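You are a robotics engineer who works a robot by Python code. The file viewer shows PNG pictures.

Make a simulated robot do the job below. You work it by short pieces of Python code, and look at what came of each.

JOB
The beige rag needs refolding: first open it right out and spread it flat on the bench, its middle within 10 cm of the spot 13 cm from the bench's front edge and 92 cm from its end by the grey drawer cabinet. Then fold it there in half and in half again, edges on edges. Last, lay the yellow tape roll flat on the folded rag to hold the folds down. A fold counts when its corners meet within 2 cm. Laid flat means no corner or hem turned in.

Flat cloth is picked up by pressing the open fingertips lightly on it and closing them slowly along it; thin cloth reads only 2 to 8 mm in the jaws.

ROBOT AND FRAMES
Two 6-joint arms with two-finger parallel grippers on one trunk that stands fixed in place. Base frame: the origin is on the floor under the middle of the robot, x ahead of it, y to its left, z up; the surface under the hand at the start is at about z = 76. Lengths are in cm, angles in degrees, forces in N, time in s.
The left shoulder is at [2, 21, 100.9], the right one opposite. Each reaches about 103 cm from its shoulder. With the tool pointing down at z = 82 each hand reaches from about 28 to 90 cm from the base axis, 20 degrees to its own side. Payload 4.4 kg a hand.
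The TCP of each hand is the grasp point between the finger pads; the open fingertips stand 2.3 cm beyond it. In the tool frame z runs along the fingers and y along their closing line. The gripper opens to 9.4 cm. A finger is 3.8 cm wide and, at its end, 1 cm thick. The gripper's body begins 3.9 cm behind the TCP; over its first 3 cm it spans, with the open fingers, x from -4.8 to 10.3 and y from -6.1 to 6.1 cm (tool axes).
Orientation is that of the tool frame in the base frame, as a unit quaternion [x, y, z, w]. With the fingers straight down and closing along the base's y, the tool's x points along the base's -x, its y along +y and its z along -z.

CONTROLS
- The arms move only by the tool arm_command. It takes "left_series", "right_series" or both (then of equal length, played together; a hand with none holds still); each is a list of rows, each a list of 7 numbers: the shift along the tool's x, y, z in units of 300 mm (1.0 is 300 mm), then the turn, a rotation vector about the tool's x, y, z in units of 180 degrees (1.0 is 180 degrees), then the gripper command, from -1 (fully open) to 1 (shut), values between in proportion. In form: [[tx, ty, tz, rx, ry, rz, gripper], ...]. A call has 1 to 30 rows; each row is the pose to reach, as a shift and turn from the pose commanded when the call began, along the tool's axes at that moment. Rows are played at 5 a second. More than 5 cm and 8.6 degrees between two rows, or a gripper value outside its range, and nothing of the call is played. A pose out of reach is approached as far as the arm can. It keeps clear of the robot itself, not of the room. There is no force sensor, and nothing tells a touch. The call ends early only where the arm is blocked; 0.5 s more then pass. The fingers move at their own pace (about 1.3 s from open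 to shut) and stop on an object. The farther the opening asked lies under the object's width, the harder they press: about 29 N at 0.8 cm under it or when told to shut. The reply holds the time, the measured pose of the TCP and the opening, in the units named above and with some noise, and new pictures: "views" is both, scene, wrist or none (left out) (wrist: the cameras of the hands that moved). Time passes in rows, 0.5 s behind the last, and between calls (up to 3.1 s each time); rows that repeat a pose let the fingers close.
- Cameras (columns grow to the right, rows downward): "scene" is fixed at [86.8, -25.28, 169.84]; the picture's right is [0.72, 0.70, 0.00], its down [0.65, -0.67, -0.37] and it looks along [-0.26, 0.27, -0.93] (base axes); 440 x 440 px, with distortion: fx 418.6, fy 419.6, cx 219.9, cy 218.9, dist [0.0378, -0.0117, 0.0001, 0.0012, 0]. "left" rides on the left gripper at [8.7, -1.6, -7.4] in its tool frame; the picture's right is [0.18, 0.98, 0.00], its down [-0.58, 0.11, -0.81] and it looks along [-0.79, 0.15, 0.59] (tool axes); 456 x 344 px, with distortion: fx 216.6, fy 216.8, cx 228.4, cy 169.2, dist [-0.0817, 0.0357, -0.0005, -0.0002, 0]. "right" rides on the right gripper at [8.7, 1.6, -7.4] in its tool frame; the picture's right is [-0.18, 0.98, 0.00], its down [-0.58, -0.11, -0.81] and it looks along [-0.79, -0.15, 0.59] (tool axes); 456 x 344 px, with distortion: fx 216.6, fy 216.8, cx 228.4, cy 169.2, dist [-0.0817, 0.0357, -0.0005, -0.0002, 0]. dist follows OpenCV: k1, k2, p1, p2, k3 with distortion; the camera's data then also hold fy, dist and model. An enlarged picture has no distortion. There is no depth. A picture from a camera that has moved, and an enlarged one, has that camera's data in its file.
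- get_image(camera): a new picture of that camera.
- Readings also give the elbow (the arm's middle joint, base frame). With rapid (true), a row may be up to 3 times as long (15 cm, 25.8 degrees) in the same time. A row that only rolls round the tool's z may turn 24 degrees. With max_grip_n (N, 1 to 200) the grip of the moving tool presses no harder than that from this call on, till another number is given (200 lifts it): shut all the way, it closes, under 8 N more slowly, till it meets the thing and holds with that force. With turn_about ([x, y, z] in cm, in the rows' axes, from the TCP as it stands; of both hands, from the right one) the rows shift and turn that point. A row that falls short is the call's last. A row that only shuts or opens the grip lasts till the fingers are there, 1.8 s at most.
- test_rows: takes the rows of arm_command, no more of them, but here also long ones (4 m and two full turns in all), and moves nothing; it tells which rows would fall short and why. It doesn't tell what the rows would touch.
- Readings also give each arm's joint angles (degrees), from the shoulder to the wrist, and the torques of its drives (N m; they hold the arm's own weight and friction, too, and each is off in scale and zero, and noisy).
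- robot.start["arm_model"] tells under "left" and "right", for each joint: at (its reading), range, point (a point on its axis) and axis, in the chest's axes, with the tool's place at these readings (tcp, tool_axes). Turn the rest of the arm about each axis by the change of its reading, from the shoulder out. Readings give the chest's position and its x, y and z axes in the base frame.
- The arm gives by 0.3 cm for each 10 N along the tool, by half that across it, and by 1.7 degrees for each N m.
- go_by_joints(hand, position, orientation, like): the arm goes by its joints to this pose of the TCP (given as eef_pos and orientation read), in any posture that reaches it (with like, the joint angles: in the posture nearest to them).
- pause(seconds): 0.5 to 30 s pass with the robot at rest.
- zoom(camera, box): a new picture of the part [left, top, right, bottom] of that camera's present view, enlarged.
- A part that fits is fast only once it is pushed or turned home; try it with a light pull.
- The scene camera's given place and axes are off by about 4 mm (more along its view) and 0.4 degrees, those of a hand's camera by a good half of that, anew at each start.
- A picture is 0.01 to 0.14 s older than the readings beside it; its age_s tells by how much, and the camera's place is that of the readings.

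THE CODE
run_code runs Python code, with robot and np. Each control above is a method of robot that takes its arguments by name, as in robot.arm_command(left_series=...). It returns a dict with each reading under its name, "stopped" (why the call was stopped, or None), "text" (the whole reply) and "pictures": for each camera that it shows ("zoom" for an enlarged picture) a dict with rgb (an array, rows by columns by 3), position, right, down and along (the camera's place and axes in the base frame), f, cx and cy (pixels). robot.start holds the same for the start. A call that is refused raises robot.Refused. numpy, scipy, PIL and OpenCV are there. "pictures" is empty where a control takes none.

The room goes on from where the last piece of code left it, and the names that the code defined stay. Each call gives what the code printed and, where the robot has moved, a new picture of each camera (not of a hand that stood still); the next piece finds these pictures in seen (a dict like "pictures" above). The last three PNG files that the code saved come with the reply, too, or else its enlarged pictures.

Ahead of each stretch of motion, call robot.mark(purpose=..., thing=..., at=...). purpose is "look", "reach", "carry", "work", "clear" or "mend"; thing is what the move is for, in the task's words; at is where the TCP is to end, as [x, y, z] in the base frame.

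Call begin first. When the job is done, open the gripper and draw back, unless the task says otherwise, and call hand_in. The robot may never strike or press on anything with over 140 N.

Request:
begin()

```text
The code runs in /workdir/runs/start0.
clock: 0.0
left_eef_pos: [63.77, 26.66, 105.2]
left_orientation: [0.0, 1.0, 0.001, 0.0]
left_grip_width: 9.41
left_joint angles: [-8.1, 30.3, 0.0, 94.7, -23.1, 60.0, 20.7]
left_joint torques: [-10.66, -28.49, 0.1, -9.53, -0.92, -0.02, 0.11]
left_elbow: [29.16, 30.35, 138.09]
right_eef_pos: [62.97, -21.26, 105.32]
right_orientation: [0.0, 1.0, 0.0, 0.0]
right_grip_width: 9.4
right_joint angles: [-12.9, 31.0, 0.0, 96.5, -22.9, 59.3, 25.9]
right_joint torques: [-9.18, -22.06, 2.51, -9.75, -0.82, 0.06, -0.23]
right_elbow: [28.72, -27.92, 138.71]
chest position: [-0.03, 0.09, 100.88]
chest axes: [[1.0, 0.0, 0.0], [0.0, 1.0, 0.0], [0.0, 0.0, 1.0]]
at 0 s; pictures: scene, right, left
```

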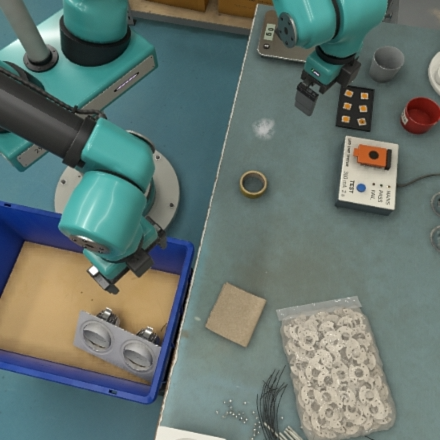

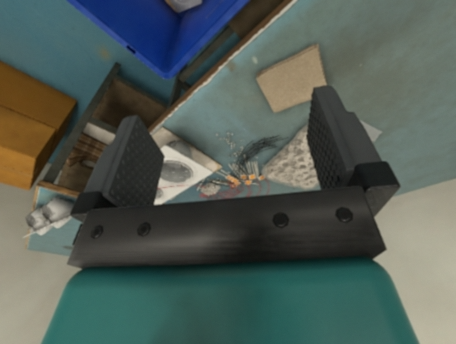

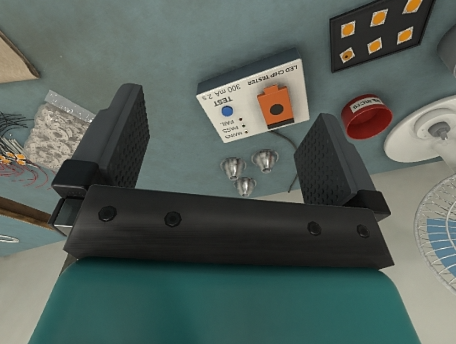

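```python
import numpy as np, cv2
from PIL import Image
print(robot.start.keys())
for k,v in robot.start['pictures'].items():
    print(k, {a:(b if a!='rgb' else b.shape) for a,b in v.items()})
print(robot.start['arm_model'])
s=robot.start['pictures']['scene']['rgb']
Image.fromarray(s).resize((1320,1320),Image.LANCZOS).save('s.png')
z=robot.zoom(camera='scene',box=[190,265,290,365])
print(z['text'])
Image.fromarray(z['pictures']['zoom']['rgb']).save('z.png')
print({a:(b if a!='rgb' else b.shape) for a,b in z['pictures']['zoom'].items()})
```

```text
dict_keys(['stopped', 'text', 'clock', 'left_eef_pos', 'left_orientation', 'left_grip_width', 'left_joint angles', 'left_joint torques', 'left_elbow', 'right_eef_pos', 'right_orientation', 'right_grip_width', 'right_joint angles', 'right_joint torques', 'right_elbow', 'chest position', 'chest axes', 'pictures', 'arm_model'])
scene {'position': array([ 86.8 , -25.28, 169.84]), 'right': array([0.7189, 0.6951, 0.    ]), 'down': array([ 0.6455, -0.6676, -0.371 ]), 'along': array([-0.2579,  0.2667, -0.9286]), 'f': 418.6, 'cx': 219.9, 'cy': 218.9, 'fy': 419.6, 'dist': array([ 0.0378, -0.0117,  0.0001,  0.0012,  0.    ]), 'model': 'radial', 'age_s': 0.039, 'rgb': (440, 440, 3)}
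right {'position': array([ 54.23, -19.5 , 112.7 ]), 'right': array([1.836e-01, 9.830e-01, 4.000e-04]), 'down': array([ 0.5817, -0.1089,  0.8061]), 'along': array([ 0.7924, -0.1479, -0.5917]), 'f': 216.6, 'cx': 228.4, 'cy': 169.2, 'fy': 216.8, 'dist': array([-0.0817,  0.0357, -0.0005, -0.0002,  0.    ]), 'model': 'radial', 'age_s': 0.024, 'rgb': (344, 456, 3)}
left {'position': array([ 54.96,  25.06, 112.55]), 'right': array([-0.1849,  0.9828,  0.0011]), 'down': array([0.5811, 0.1084, 0.8066]), 'along': array([ 0.7926,  0.1498, -0.5911]), 'f': 216.6, 'cx': 228.4, 'cy': 169.2, 'fy': 216.8, 'dist': array([-0.0817,  0.0357, -0.0005, -0.0002,  0.    ]), 'model': 'radial', 'age_s': 0.044, 'rgb': (344, 456, 3)}
{'left': {'at': [-8.13, 30.33, 0.0, 94.7, -23.07, 60.03, 20.66], 'range': [[-129.0, 129.0], [-84.0, 118.0], [0.0, 0.0], [2.0, 147.0], [-164.0, 164.0], [-115.0, 115.0], [-172.0, 172.0]], 'point': [[2.0, 14.84, -16.77], [2.0, 20.96, 0.0], [9.01, 24.17, 11.72], [28.88, 30.48, 37.28], [40.82, 27.7, 34.63], [63.73, 26.61, 22.05], [63.73, 26.61, 15.05]], 'axis': [[0.0, 0.3429, 0.9394], [0.1414, 0.9299, -0.3395], [0.0, 0.0, 0.0], [0.1414, 0.9299, -0.3395], [-0.8106, 0.3056, 0.4995], [0.3528, 0.9357, 0.0001], [0.0, -0.0001, 1.0]], 'slides': [False, False, False, False, False, False, False], 'tcp': [63.73, 26.62, 4.35], 'tool_axes': [[-1.0, 0.0, 0.0], [0.0, 1.0, 0.0001], [0.0, 0.0001, -1.0]]}, 'right': {'at': [-12.89, 31.0, 0.0, 96.46, -22.89, 59.29, 25.86], 'range': [[-129.0, 129.0], [-84.0, 118.0], [0.0, 0.0], [2.0, 147.0], [-164.0, 164.0], [-115.0, 115.0], [-172.0, 172.0]], 'point': [[2.0, -14.84, -16.77], [2.0, -20.96, 0.0], [9.04, -23.57, 11.85], [28.9, -28.2, 37.78], [40.51, -24.35, 34.97], [63.08, -21.26, 22.11], [63.08, -21.26, 15.11]], 'axis': [[0.0, 0.3429, -0.9394], [-0.2231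, 0.9157, 0.3343], [0.0, 0.0, 0.0], [-0.2231, 0.9157, 0.3343], [0.7738, 0.3749, -0.5107], [-0.4361, 0.8999, -0.0002], [0.0002, -0.0001, -1.0]], 'slides': [False, False, False, False, False, False, False], 'tcp': [63.08, -21.26, 4.41], 'tool_axes': [[-1.0, 0.0, -0.0002], [0.0, 1.0, -0.0001], [0.0002, -0.0001, -1.0]]}}
4.41 times; it has an f, cx and cy of its own
{'position': array([ 86.8 , -25.28, 169.84]), 'right': array([0.7189, 0.6951, 0.    ]), 'down': array([ 0.6455, -0.6676, -0.371 ]), 'along': array([-0.2579,  0.2667, -0.9286]), 'f': 1845.8, 'cx': 131.6, 'cy': -201.3, 'age_s': 0.039, 'rgb': (440, 440, 3)}
at 0 s; pictures: s.png, z.png
```

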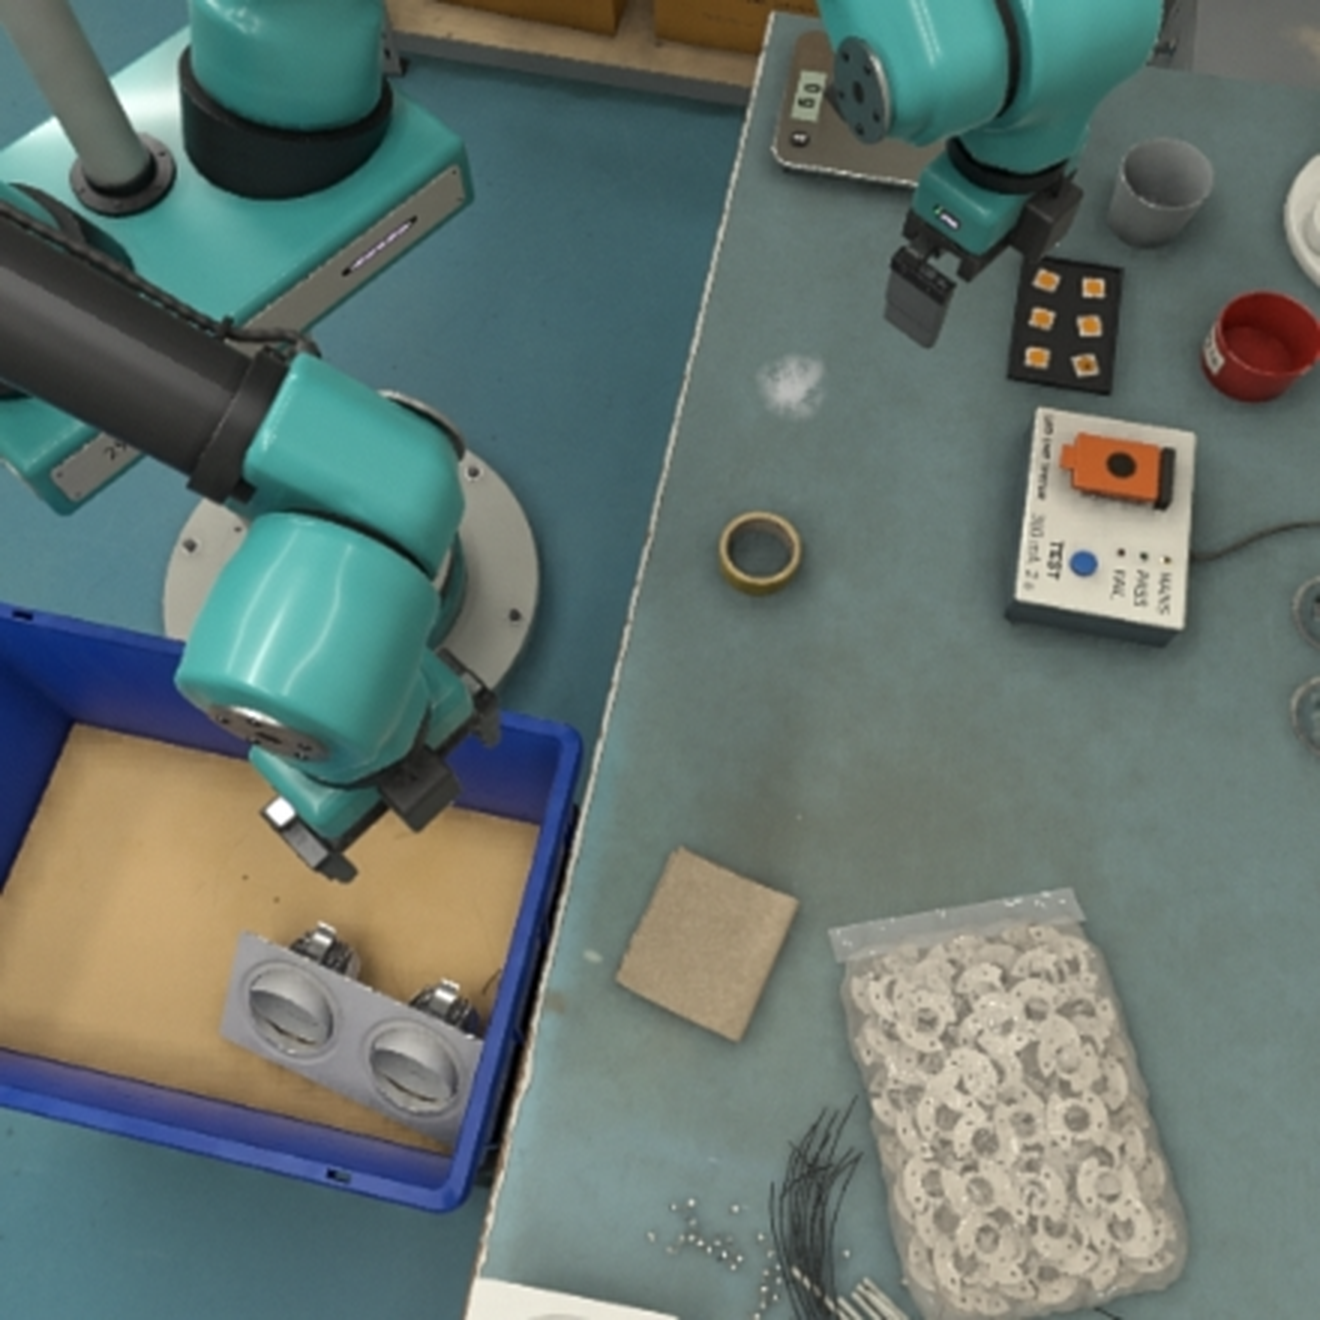

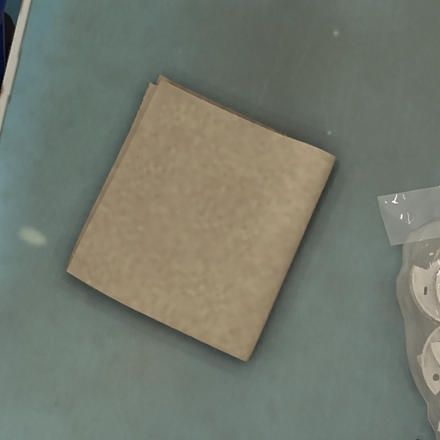

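```python
def ray(cam,u,v):
    f=cam['f']; fy=cam.get('fy',f)
    if 'dist' in cam and cam['dist'] is not None:
        K=np.array([[f,0,cam['cx']],[0,fy,cam['cy']],[0,0,1.]])
        x,y=cv2.undistortPoints(np.array([[[u,v]]],float),K,np.array(cam['dist']))[0,0]
    else:
        x=(u-cam['cx'])/f; y=(v-cam['cy'])/fy
    d=x*np.array(cam['right'])+y*np.array(cam['down'])+np.array(cam['along'])
    return np.array(cam['position'],float),d/np.linalg.norm(d)
def onz(cam,u,v,z=76.):
    p,d=ray(cam,u,v); return p+d*(z-p[2])/d[2]
def proj(cam,P):
    P=np.atleast_2d(np.array(P,float))-cam['position']
    c=np.stack([P@cam['right'],P@cam['down'],P@cam['along']],1)
    x=c[:,0]/c[:,2]; y=c[:,1]/c[:,2]
    if 'dist' in cam and cam['dist'] is not None:
        k1,k2,p1,p2,k3=cam['dist']; r2=x*x+y*y; g=1+k1*r2+k2*r2*r2+k3*r2**3
        x,y=x*g+2*p1*x*y+p2*(r2+2*x*x), y*g+p1*(r2+2*y*y)+2*p2*x*y
    return np.stack([x*cam['f']+cam['cx'],y*cam.get('fy',cam['f'])+cam['cy']],1)
S=robot.start['pictures']['scene']; Z=z['pictures']['zoom']
np.set_printoptions(precision=2,suppress=True)
for n,(u,v) in dict(corner=(772,14),end2=(1320,90),e1=(700,320),e2=(630,610),e3=(560,920),e4=(470,1310),tape=(760,548),bag1=(830,930),bag2=(1072,888),bag3=(845,1000),tester1=(1005,620),tester2=(1165,645),wires=(850,1100)).items():
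    print(n,onz(S,(u+.5)/3-.5,(v+.5)/3-.5))
for (u,v) in [(161,76),(151,84),(336,156),(248,361),(67,270)]:
    print((u,v),onz(Z,u,v,76.5))
a=robot.zoom(camera='scene',box=[330,0,440,110]); Image.fromarray(a['pictures']['zoom']['rgb']).resize((880,880),Image.LANCZOS).save('a.png')
Image.fromarray(robot.start['pictures']['right']['rgb']).resize((1368,1032),Image.LANCZOS).save('b.png')
Image.fromarray(robot.start['pictures']['left']['rgb']).resize((1368,1032),Image.LANCZOS).save('c.png')
```

```text
corner [20.65 59.08 76.  ]
end2 [65.5  87.95 76.  ]
e1 [40.61 27.56 76.  ]
e2 [56.02  2.94 76.  ]
e3 [ 69.89 -18.55  76.  ]
e4 [ 83.87 -40.44  76.  ]
tape [59.86 14.48 76.  ]
bag1 [84.75 -5.18 76.  ]
bag2 [95.61  9.72 76.  ]
bag3 [88.8  -8.19 76.  ]
tester1 [78.53 23.45 76.  ]
tester2 [89.06 30.58 76.  ]
wires [ 93.47 -13.08  76.  ]
(161, 76) [72.63 -8.45 76.5 ]
(151, 84) [72.55 -9.11 76.5 ]
(336, 156) [81.82 -5.27 76.5 ]
(248, 361) [ 85.37 -15.68  76.5 ]
(67, 270) [ 76.02 -18.72  76.5 ]
at 0 s; pictures: a.png, b.png, c.png
```

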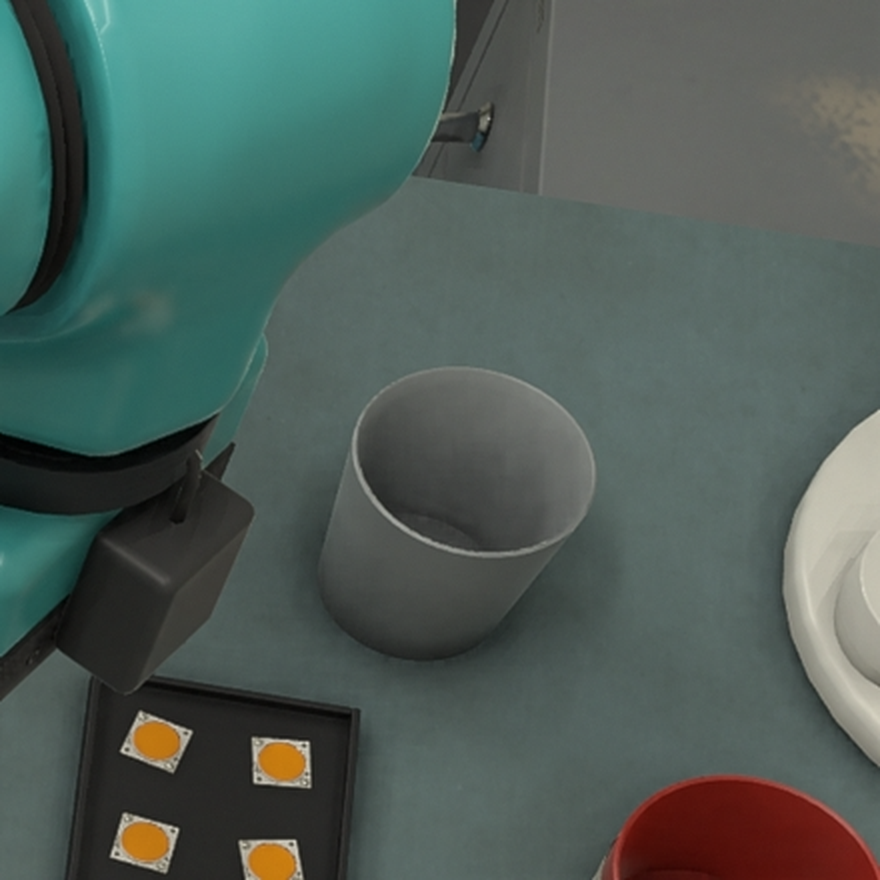

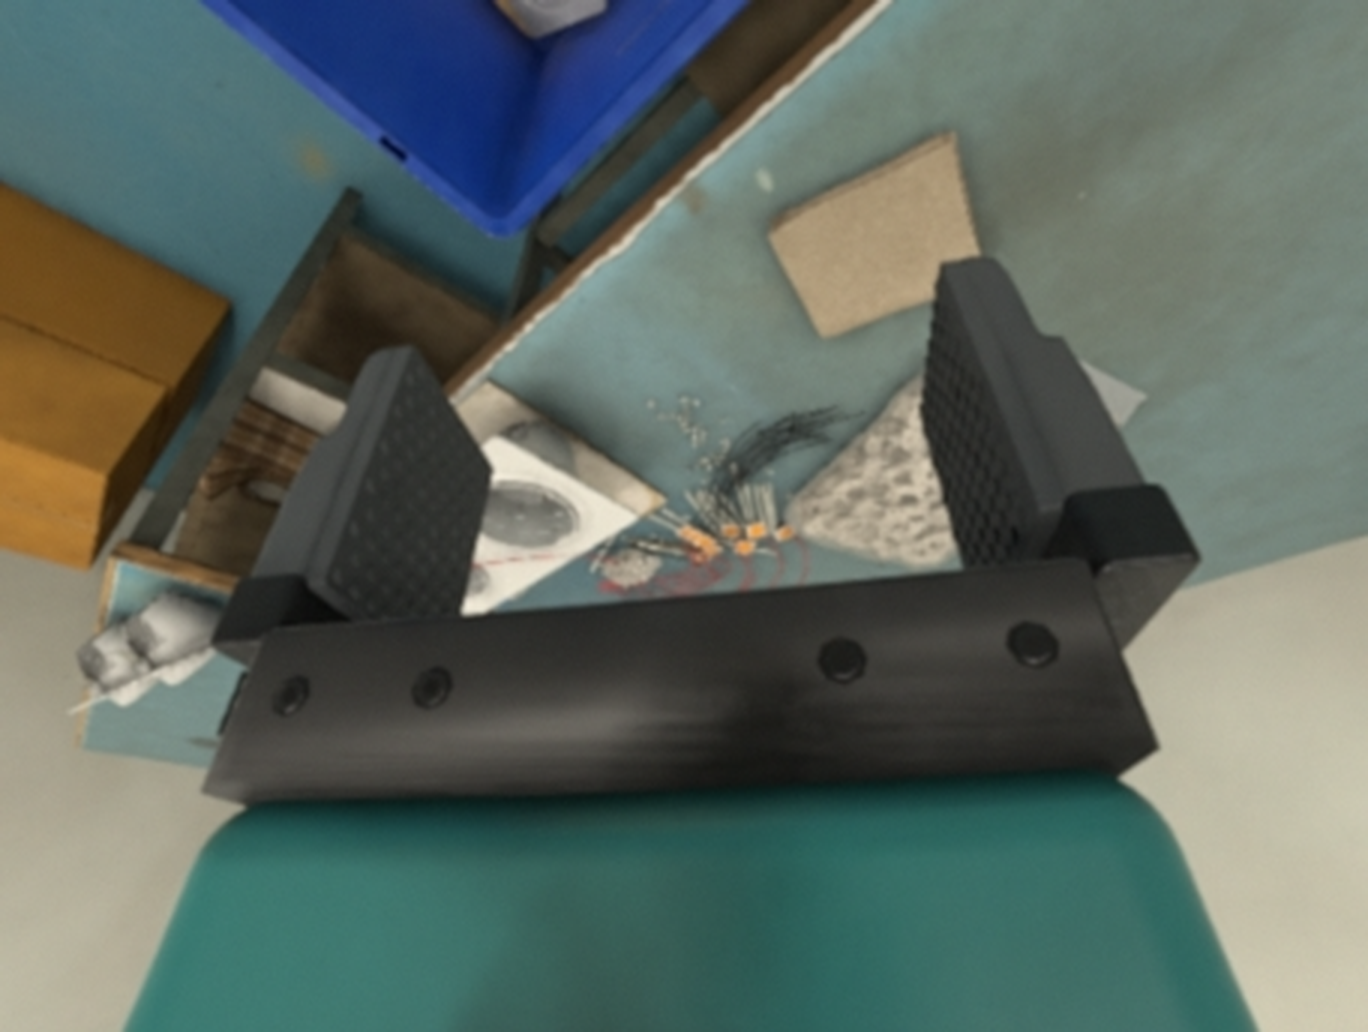

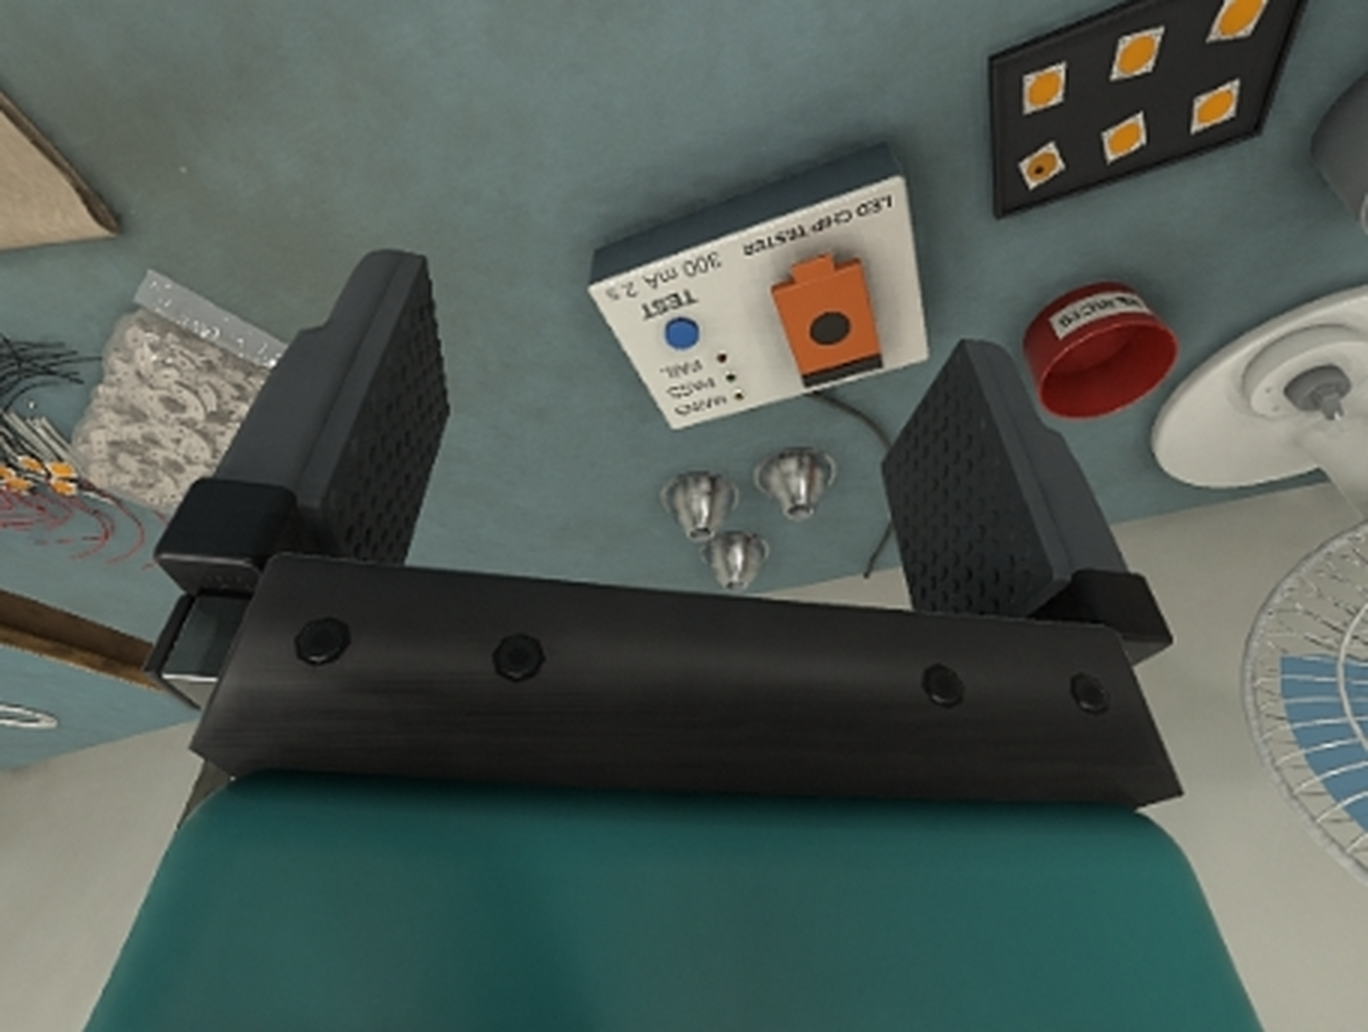

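```python
def zm(cam,box,name=None,size=None):
    r=robot.zoom(camera=cam,box=box); p=r['pictures']['zoom']
    if name:
        im=Image.fromarray(p['rgb'])
        if size: im=im.resize((int(im.width*size),int(im.height*size)),Image.LANCZOS)
        im.save(name)
    return p
Z1=zm('scene',[199,277,272,350],'a.png',2.5)
R1=zm('right',[248,36,338,116],'b.png',2.5)
L1=zm('left',[0,20,76,90],'c.png',2.5)
print(R1['rgb'].shape,L1['rgb'].shape)
```

```text
(347, 456, 3) (347, 456, 3)
at 0 s; pictures: a.png, b.png, c.png
```

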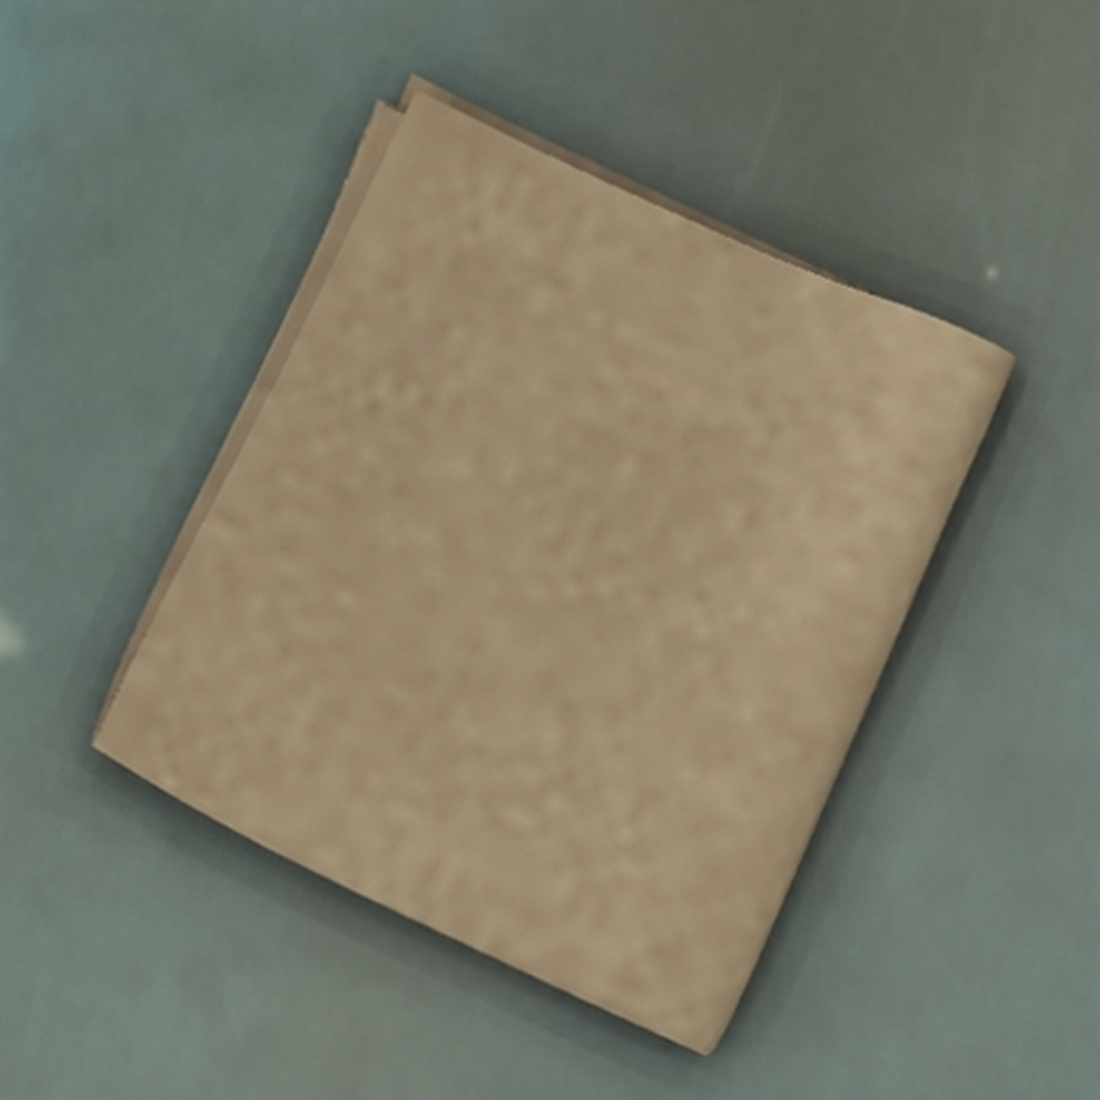

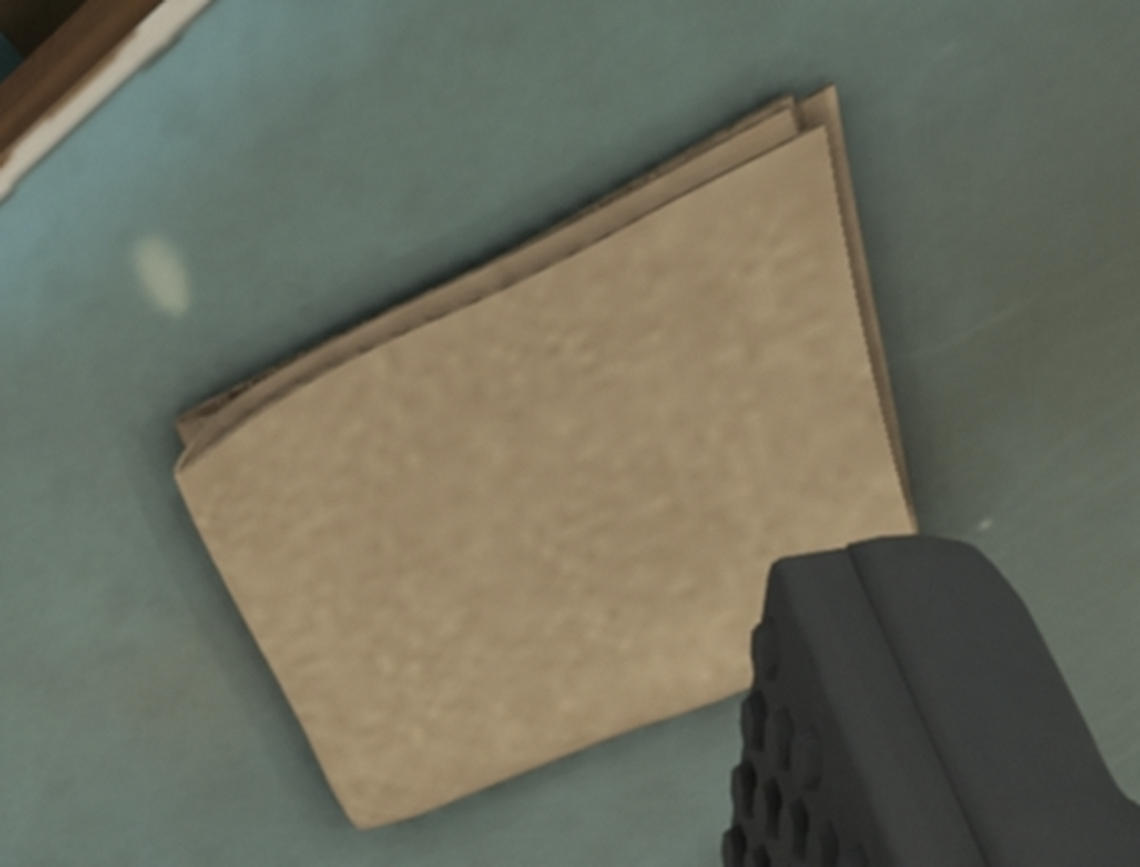

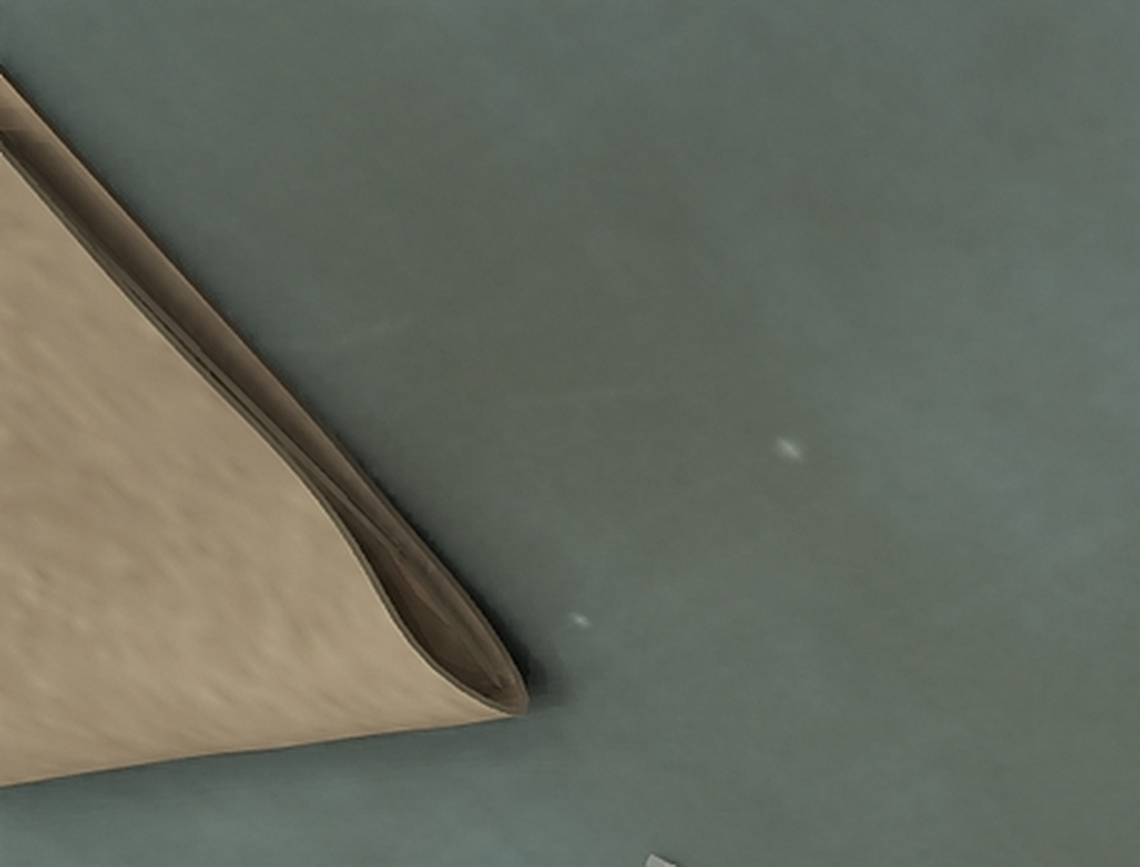

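```python
def tri(obs):
    A=np.zeros((3,3));b=np.zeros(3);rs=[]
    for cam,u,v in obs:
        p,d=ray(cam,u,v); M=np.eye(3)-np.outer(d,d); A+=M;b+=M@p; rs.append((p,M))
    X=np.linalg.solve(A,b)
    return X,[round(float(np.linalg.norm(M@(X-p))),2) for p,M in rs]
def q(cam,u,v,k=2.5): return (cam,(u+.5)/k-.5,(v+.5)/k-.5)
print('speck',tri([q(Z1,992,272),q(R1,985,524),q(L1,579,620)]))
print('speck s-r',tri([q(Z1,992,272),q(R1,985,524)]))
print('speck l-r',tri([q(L1,579,620),q(R1,985,524)]))
print('A top',tri([q(Z1,417,92),q(R1,825,126)]))
print('A bottom',tri([q(Z1,414,74),q(R1,835,86)]))
print('A mid',tri([q(Z1,380,100),q(R1,790,108)]))
print('D top',tri([q(Z1,92,744),q(R1,175,472)]))
print('C',tri([q(Z1,709,1055),q(R1,360,829)]))
print('B',tri([q(Z1,1015,356),q(L1,526,712)]))
O=np.array([20.65,59.08]); es=np.array([63.22,-99.52]); es/=np.linalg.norm(es); et=np.array([-es[1],es[0]])
print(es,et,O+92*es+13*et)
def topview(cam,x0,x1,y0,y1,z=76,k=16,grid=5):
    # picture: up = +x, left = +y
    H=int((x1-x0)*k);W=int((y1-y0)*k)
    xs=x1-(np.arange(H)+.5)/k; ys=y1-(np.arange(W)+.5)/k
    X,Y=np.meshgrid(xs,ys,indexing='ij')
    uv=proj(cam,np.stack([X.ravel(),Y.ravel(),np.full(X.size,z)],1)).reshape(H,W,2).astype(np.float32)
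    im=cv2.remap(np.ascontiguousarray(cam['rgb']),uv[...,0],uv[...,1],cv2.INTER_CUBIC)
    if grid:
        ov=im.copy()
        for x in np.arange(np.ceil(x0/grid)*grid,x1,grid):
            r=int((x1-x)*k); cv2.line(ov,(0,r),(W,r),(255,255,0),1); cv2.putText(im,'%g'%x,(2,r-2),0,0.45,(255,255,0),1);cv2.putText(ov,'%g'%x,(2,r-2),0,0.45,(255,255,0),1)
        for y in np.arange(np.ceil(y0/grid)*grid,y1,grid):
            c=int((y1-y)*k); cv2.line(ov,(c,0),(c,H),(255,255,0),1); cv2.putText(im,'%g'%y,(c+2,12),0,0.45,(255,255,0),1);cv2.putText(ov,'%g'%y,(c+2,12),0,0.45,(255,255,0),1)
        im=cv2.addWeighted(im,.75,ov,.25,0)
    return im
Zw=zm('scene',[150,140,400,390])
im=topview(S,45,110,-40,35)
sp=O+92*es+13*et
cv2.circle(im,(int((35-sp[1])*16),int((110-sp[0])*16)),160,(255,0,0),1)
cv2.circle(im,(int((35-sp[1])*16),int((110-sp[0])*16)),3,(255,0,0),-1)
Image.fromarray(im).save('a.png')
Ze=zm('scene',[235,0,308,73],'b.png',2)
```

```text
speck (array([80.6 , -4.24, 75.7 ]), [0.23, 0.27, 0.06])
speck s-r (array([80.64, -4.16, 75.5 ]), [0.24, 0.24])
speck l-r (array([80.39, -4.08, 75.94]), [0.06, 0.06])
A top (array([72.64, -8.26, 76.03]), [0.24, 0.24])
A bottom (array([72.33, -8.01, 75.46]), [0.23, 0.23])
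A mid (array([72.31, -8.76, 75.91]), [0.2, 0.2])
D top (array([ 76.04, -18.64,  76.84]), [0.14, 0.14])
C (array([ 85.31, -15.5 ,  75.81]), [0.16, 0.16])
B (array([81.85, -5.28, 76.4 ]), [0.02, 0.02])
[ 0.54 -0.84] [0.84 0.54] [ 80.95 -11.61]
at 0 s; pictures: a.png, b.png
```

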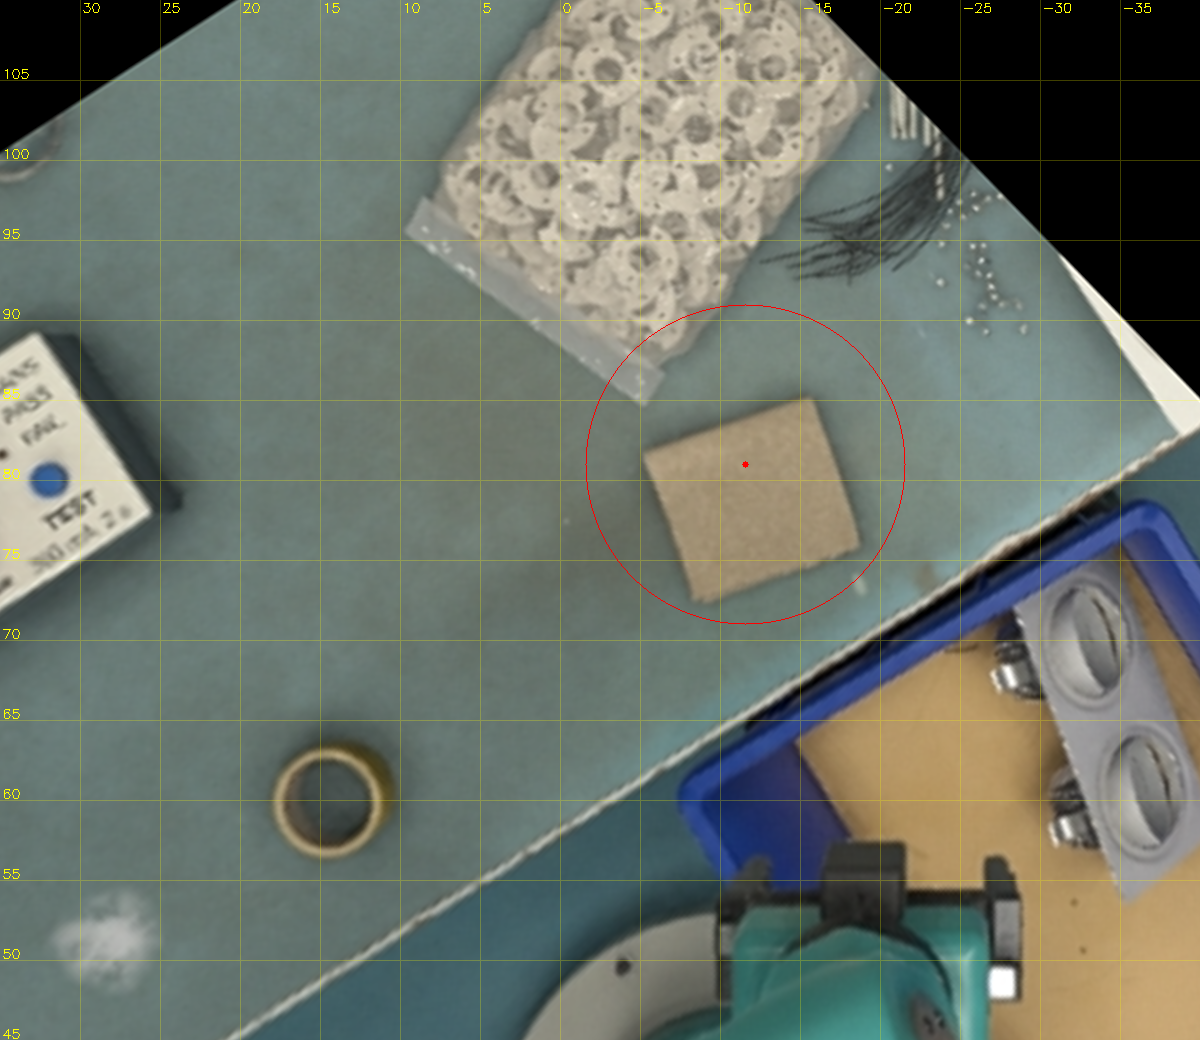

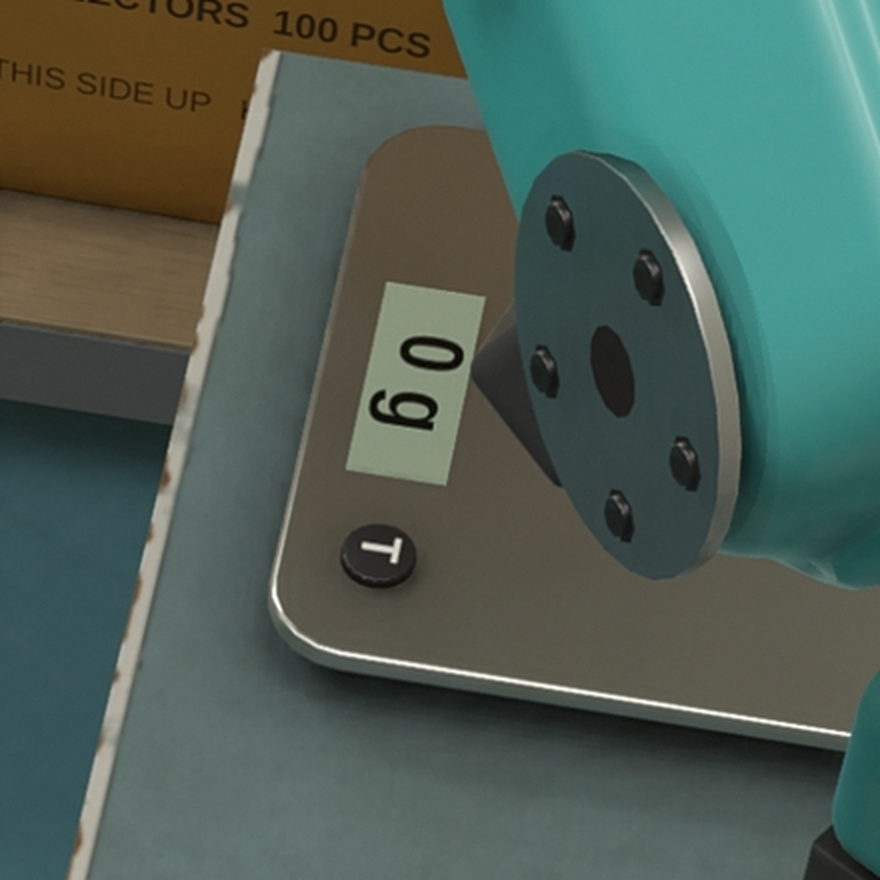

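```python
Zb=zm('scene',[255,280,328,353],'a.png',2.5)
Lb=zm('left',[20,70,110,140],'b.png',2.5)
Rb=zm('right',[230,100,320,190],'c.png',2.5)
```

```text
at 0 s; pictures: a.png, b.png, c.png
```

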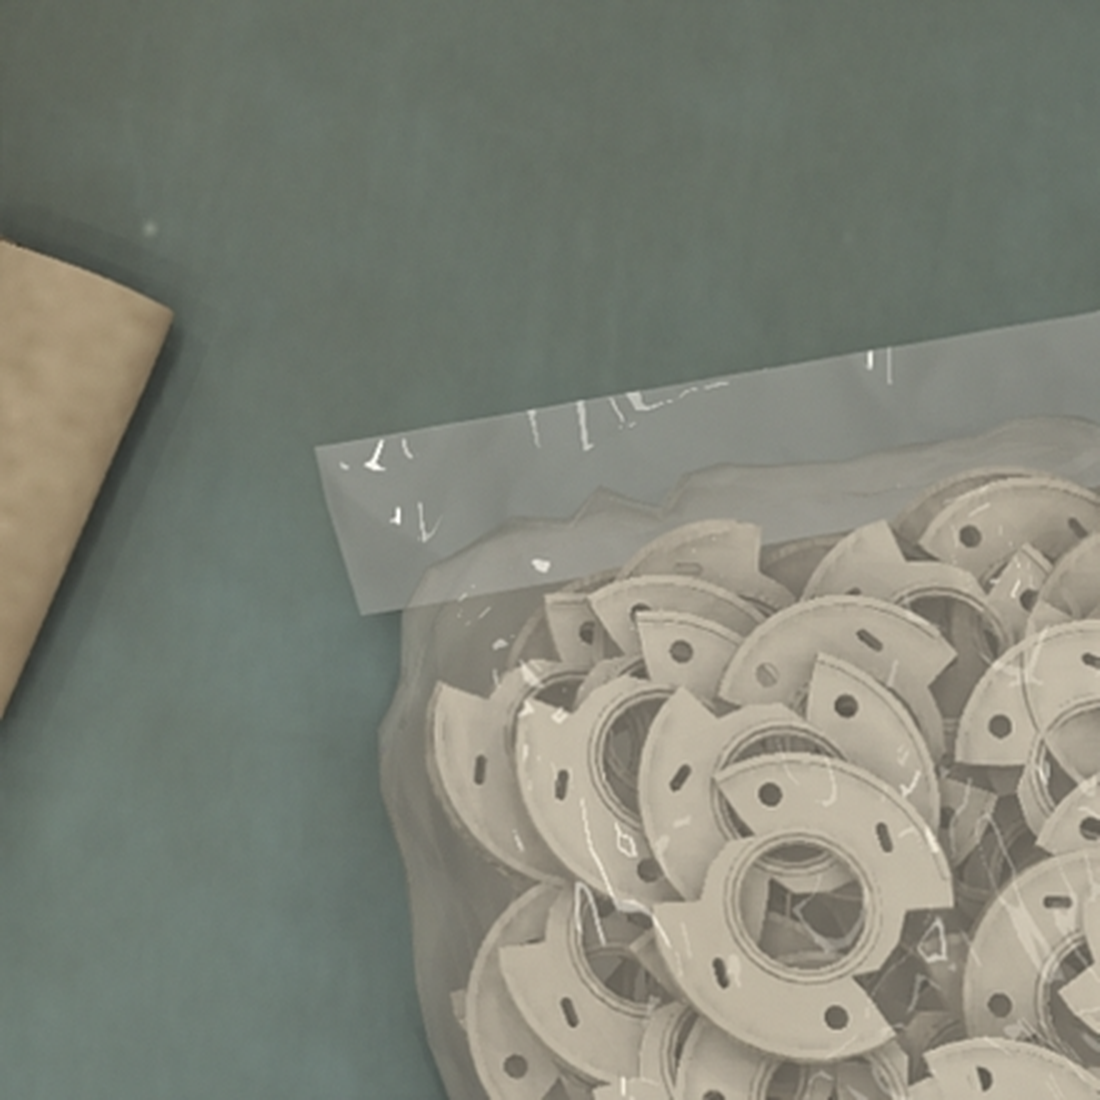

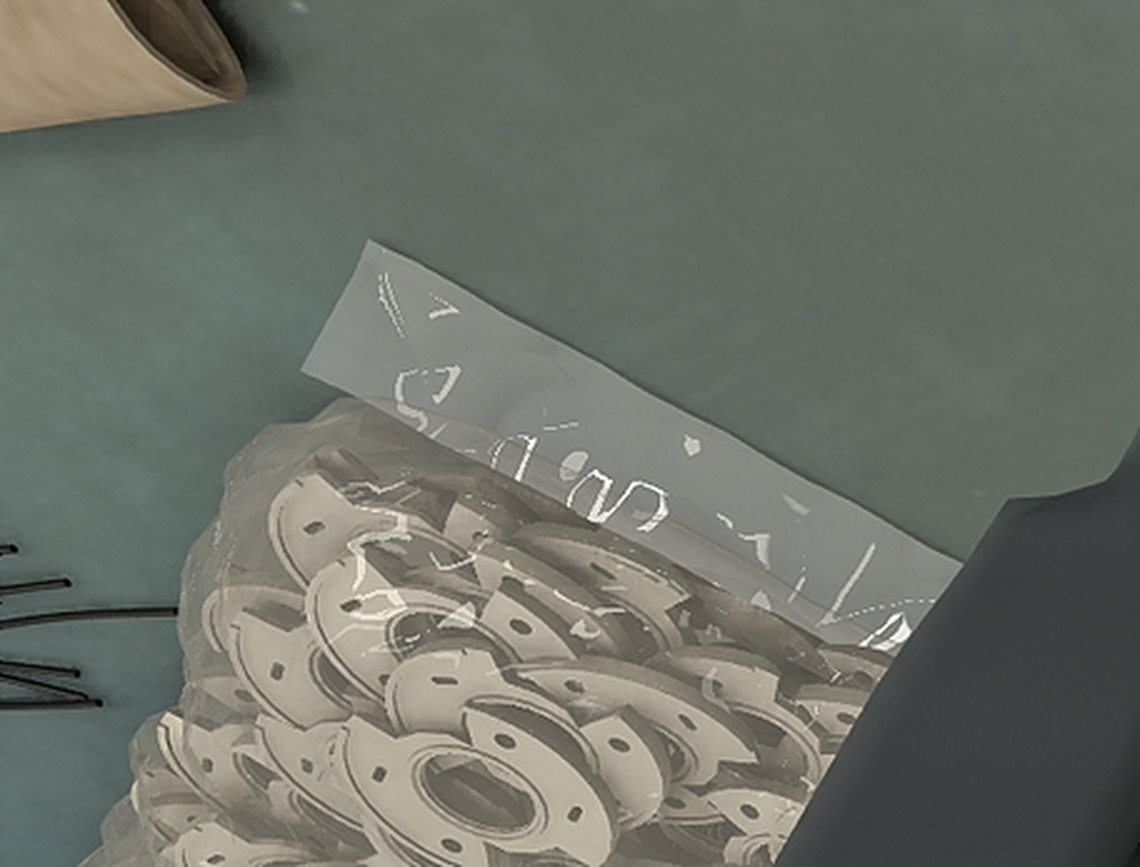

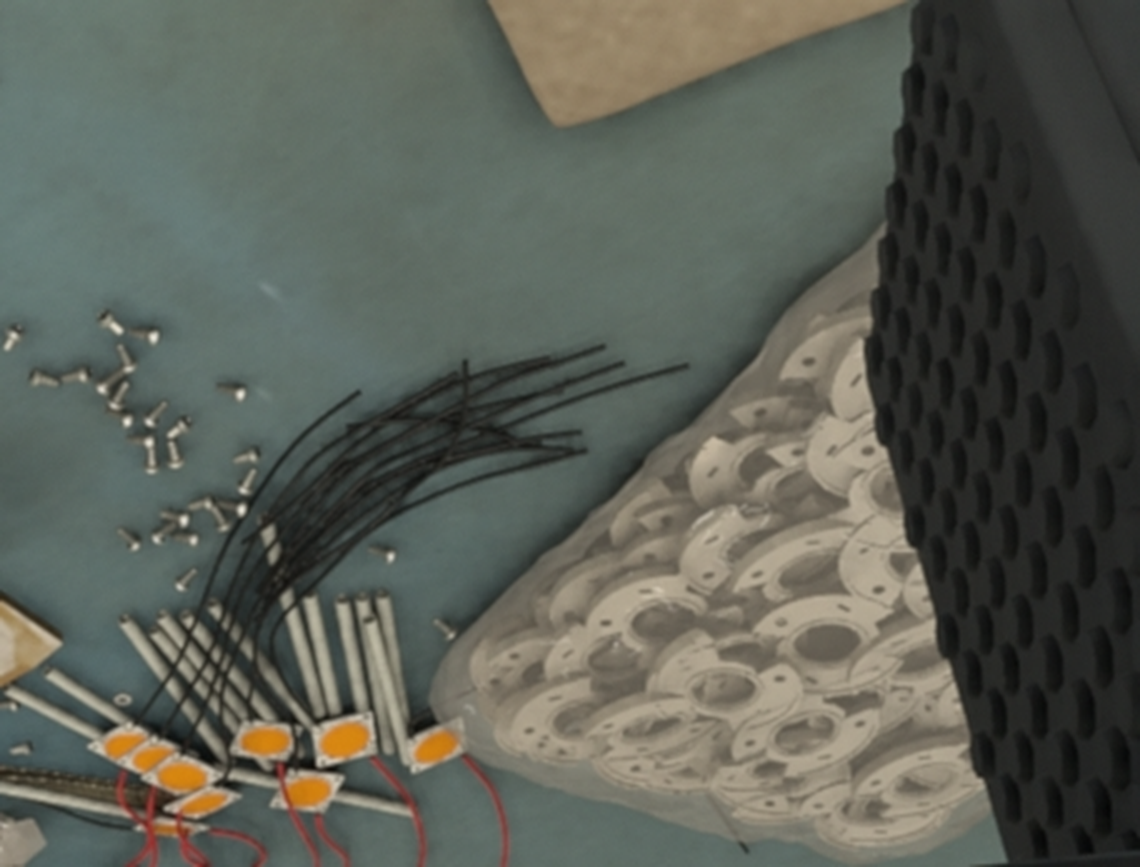

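```python
print('lip',tri([q(Zb,316,447),q(Lb,369,240)]))
print('lip2',tri([q(Zb,362,614),q(Lb,302,371)]))
# front edge from several zooms
ims=[]
Es=[]
for box in ([225,40,265,80],[195,170,235,210],[172,270,212,310],[148,380,188,420]):
    p=zm('scene',box); Es.append(p); ims.append(p['rgb'])
Image.fromarray(np.vstack([np.hstack(ims[:2]),np.hstack(ims[2:])])).save('a.png')
print([ (p['f'],p['rgb'].shape) for p in Es])
Re=zm('right',[200,0,300,90],'b.png',2.5)
Tz=zm('scene',[217,147,290,220],'c.png',2.5)
```

```text
lip (array([84.66, -5.15, 75.75]), [0.03, 0.03])
lip2 (array([86.75, -6.68, 76.67]), [0.05, 0.05])
[(4614.3, (440, 440, 3)), (4605.1, (440, 440, 3)), (4605.1, (440, 440, 3)), (4623.6, (440, 440, 3))]
at 0 s; pictures: a.png, b.png, c.png
```

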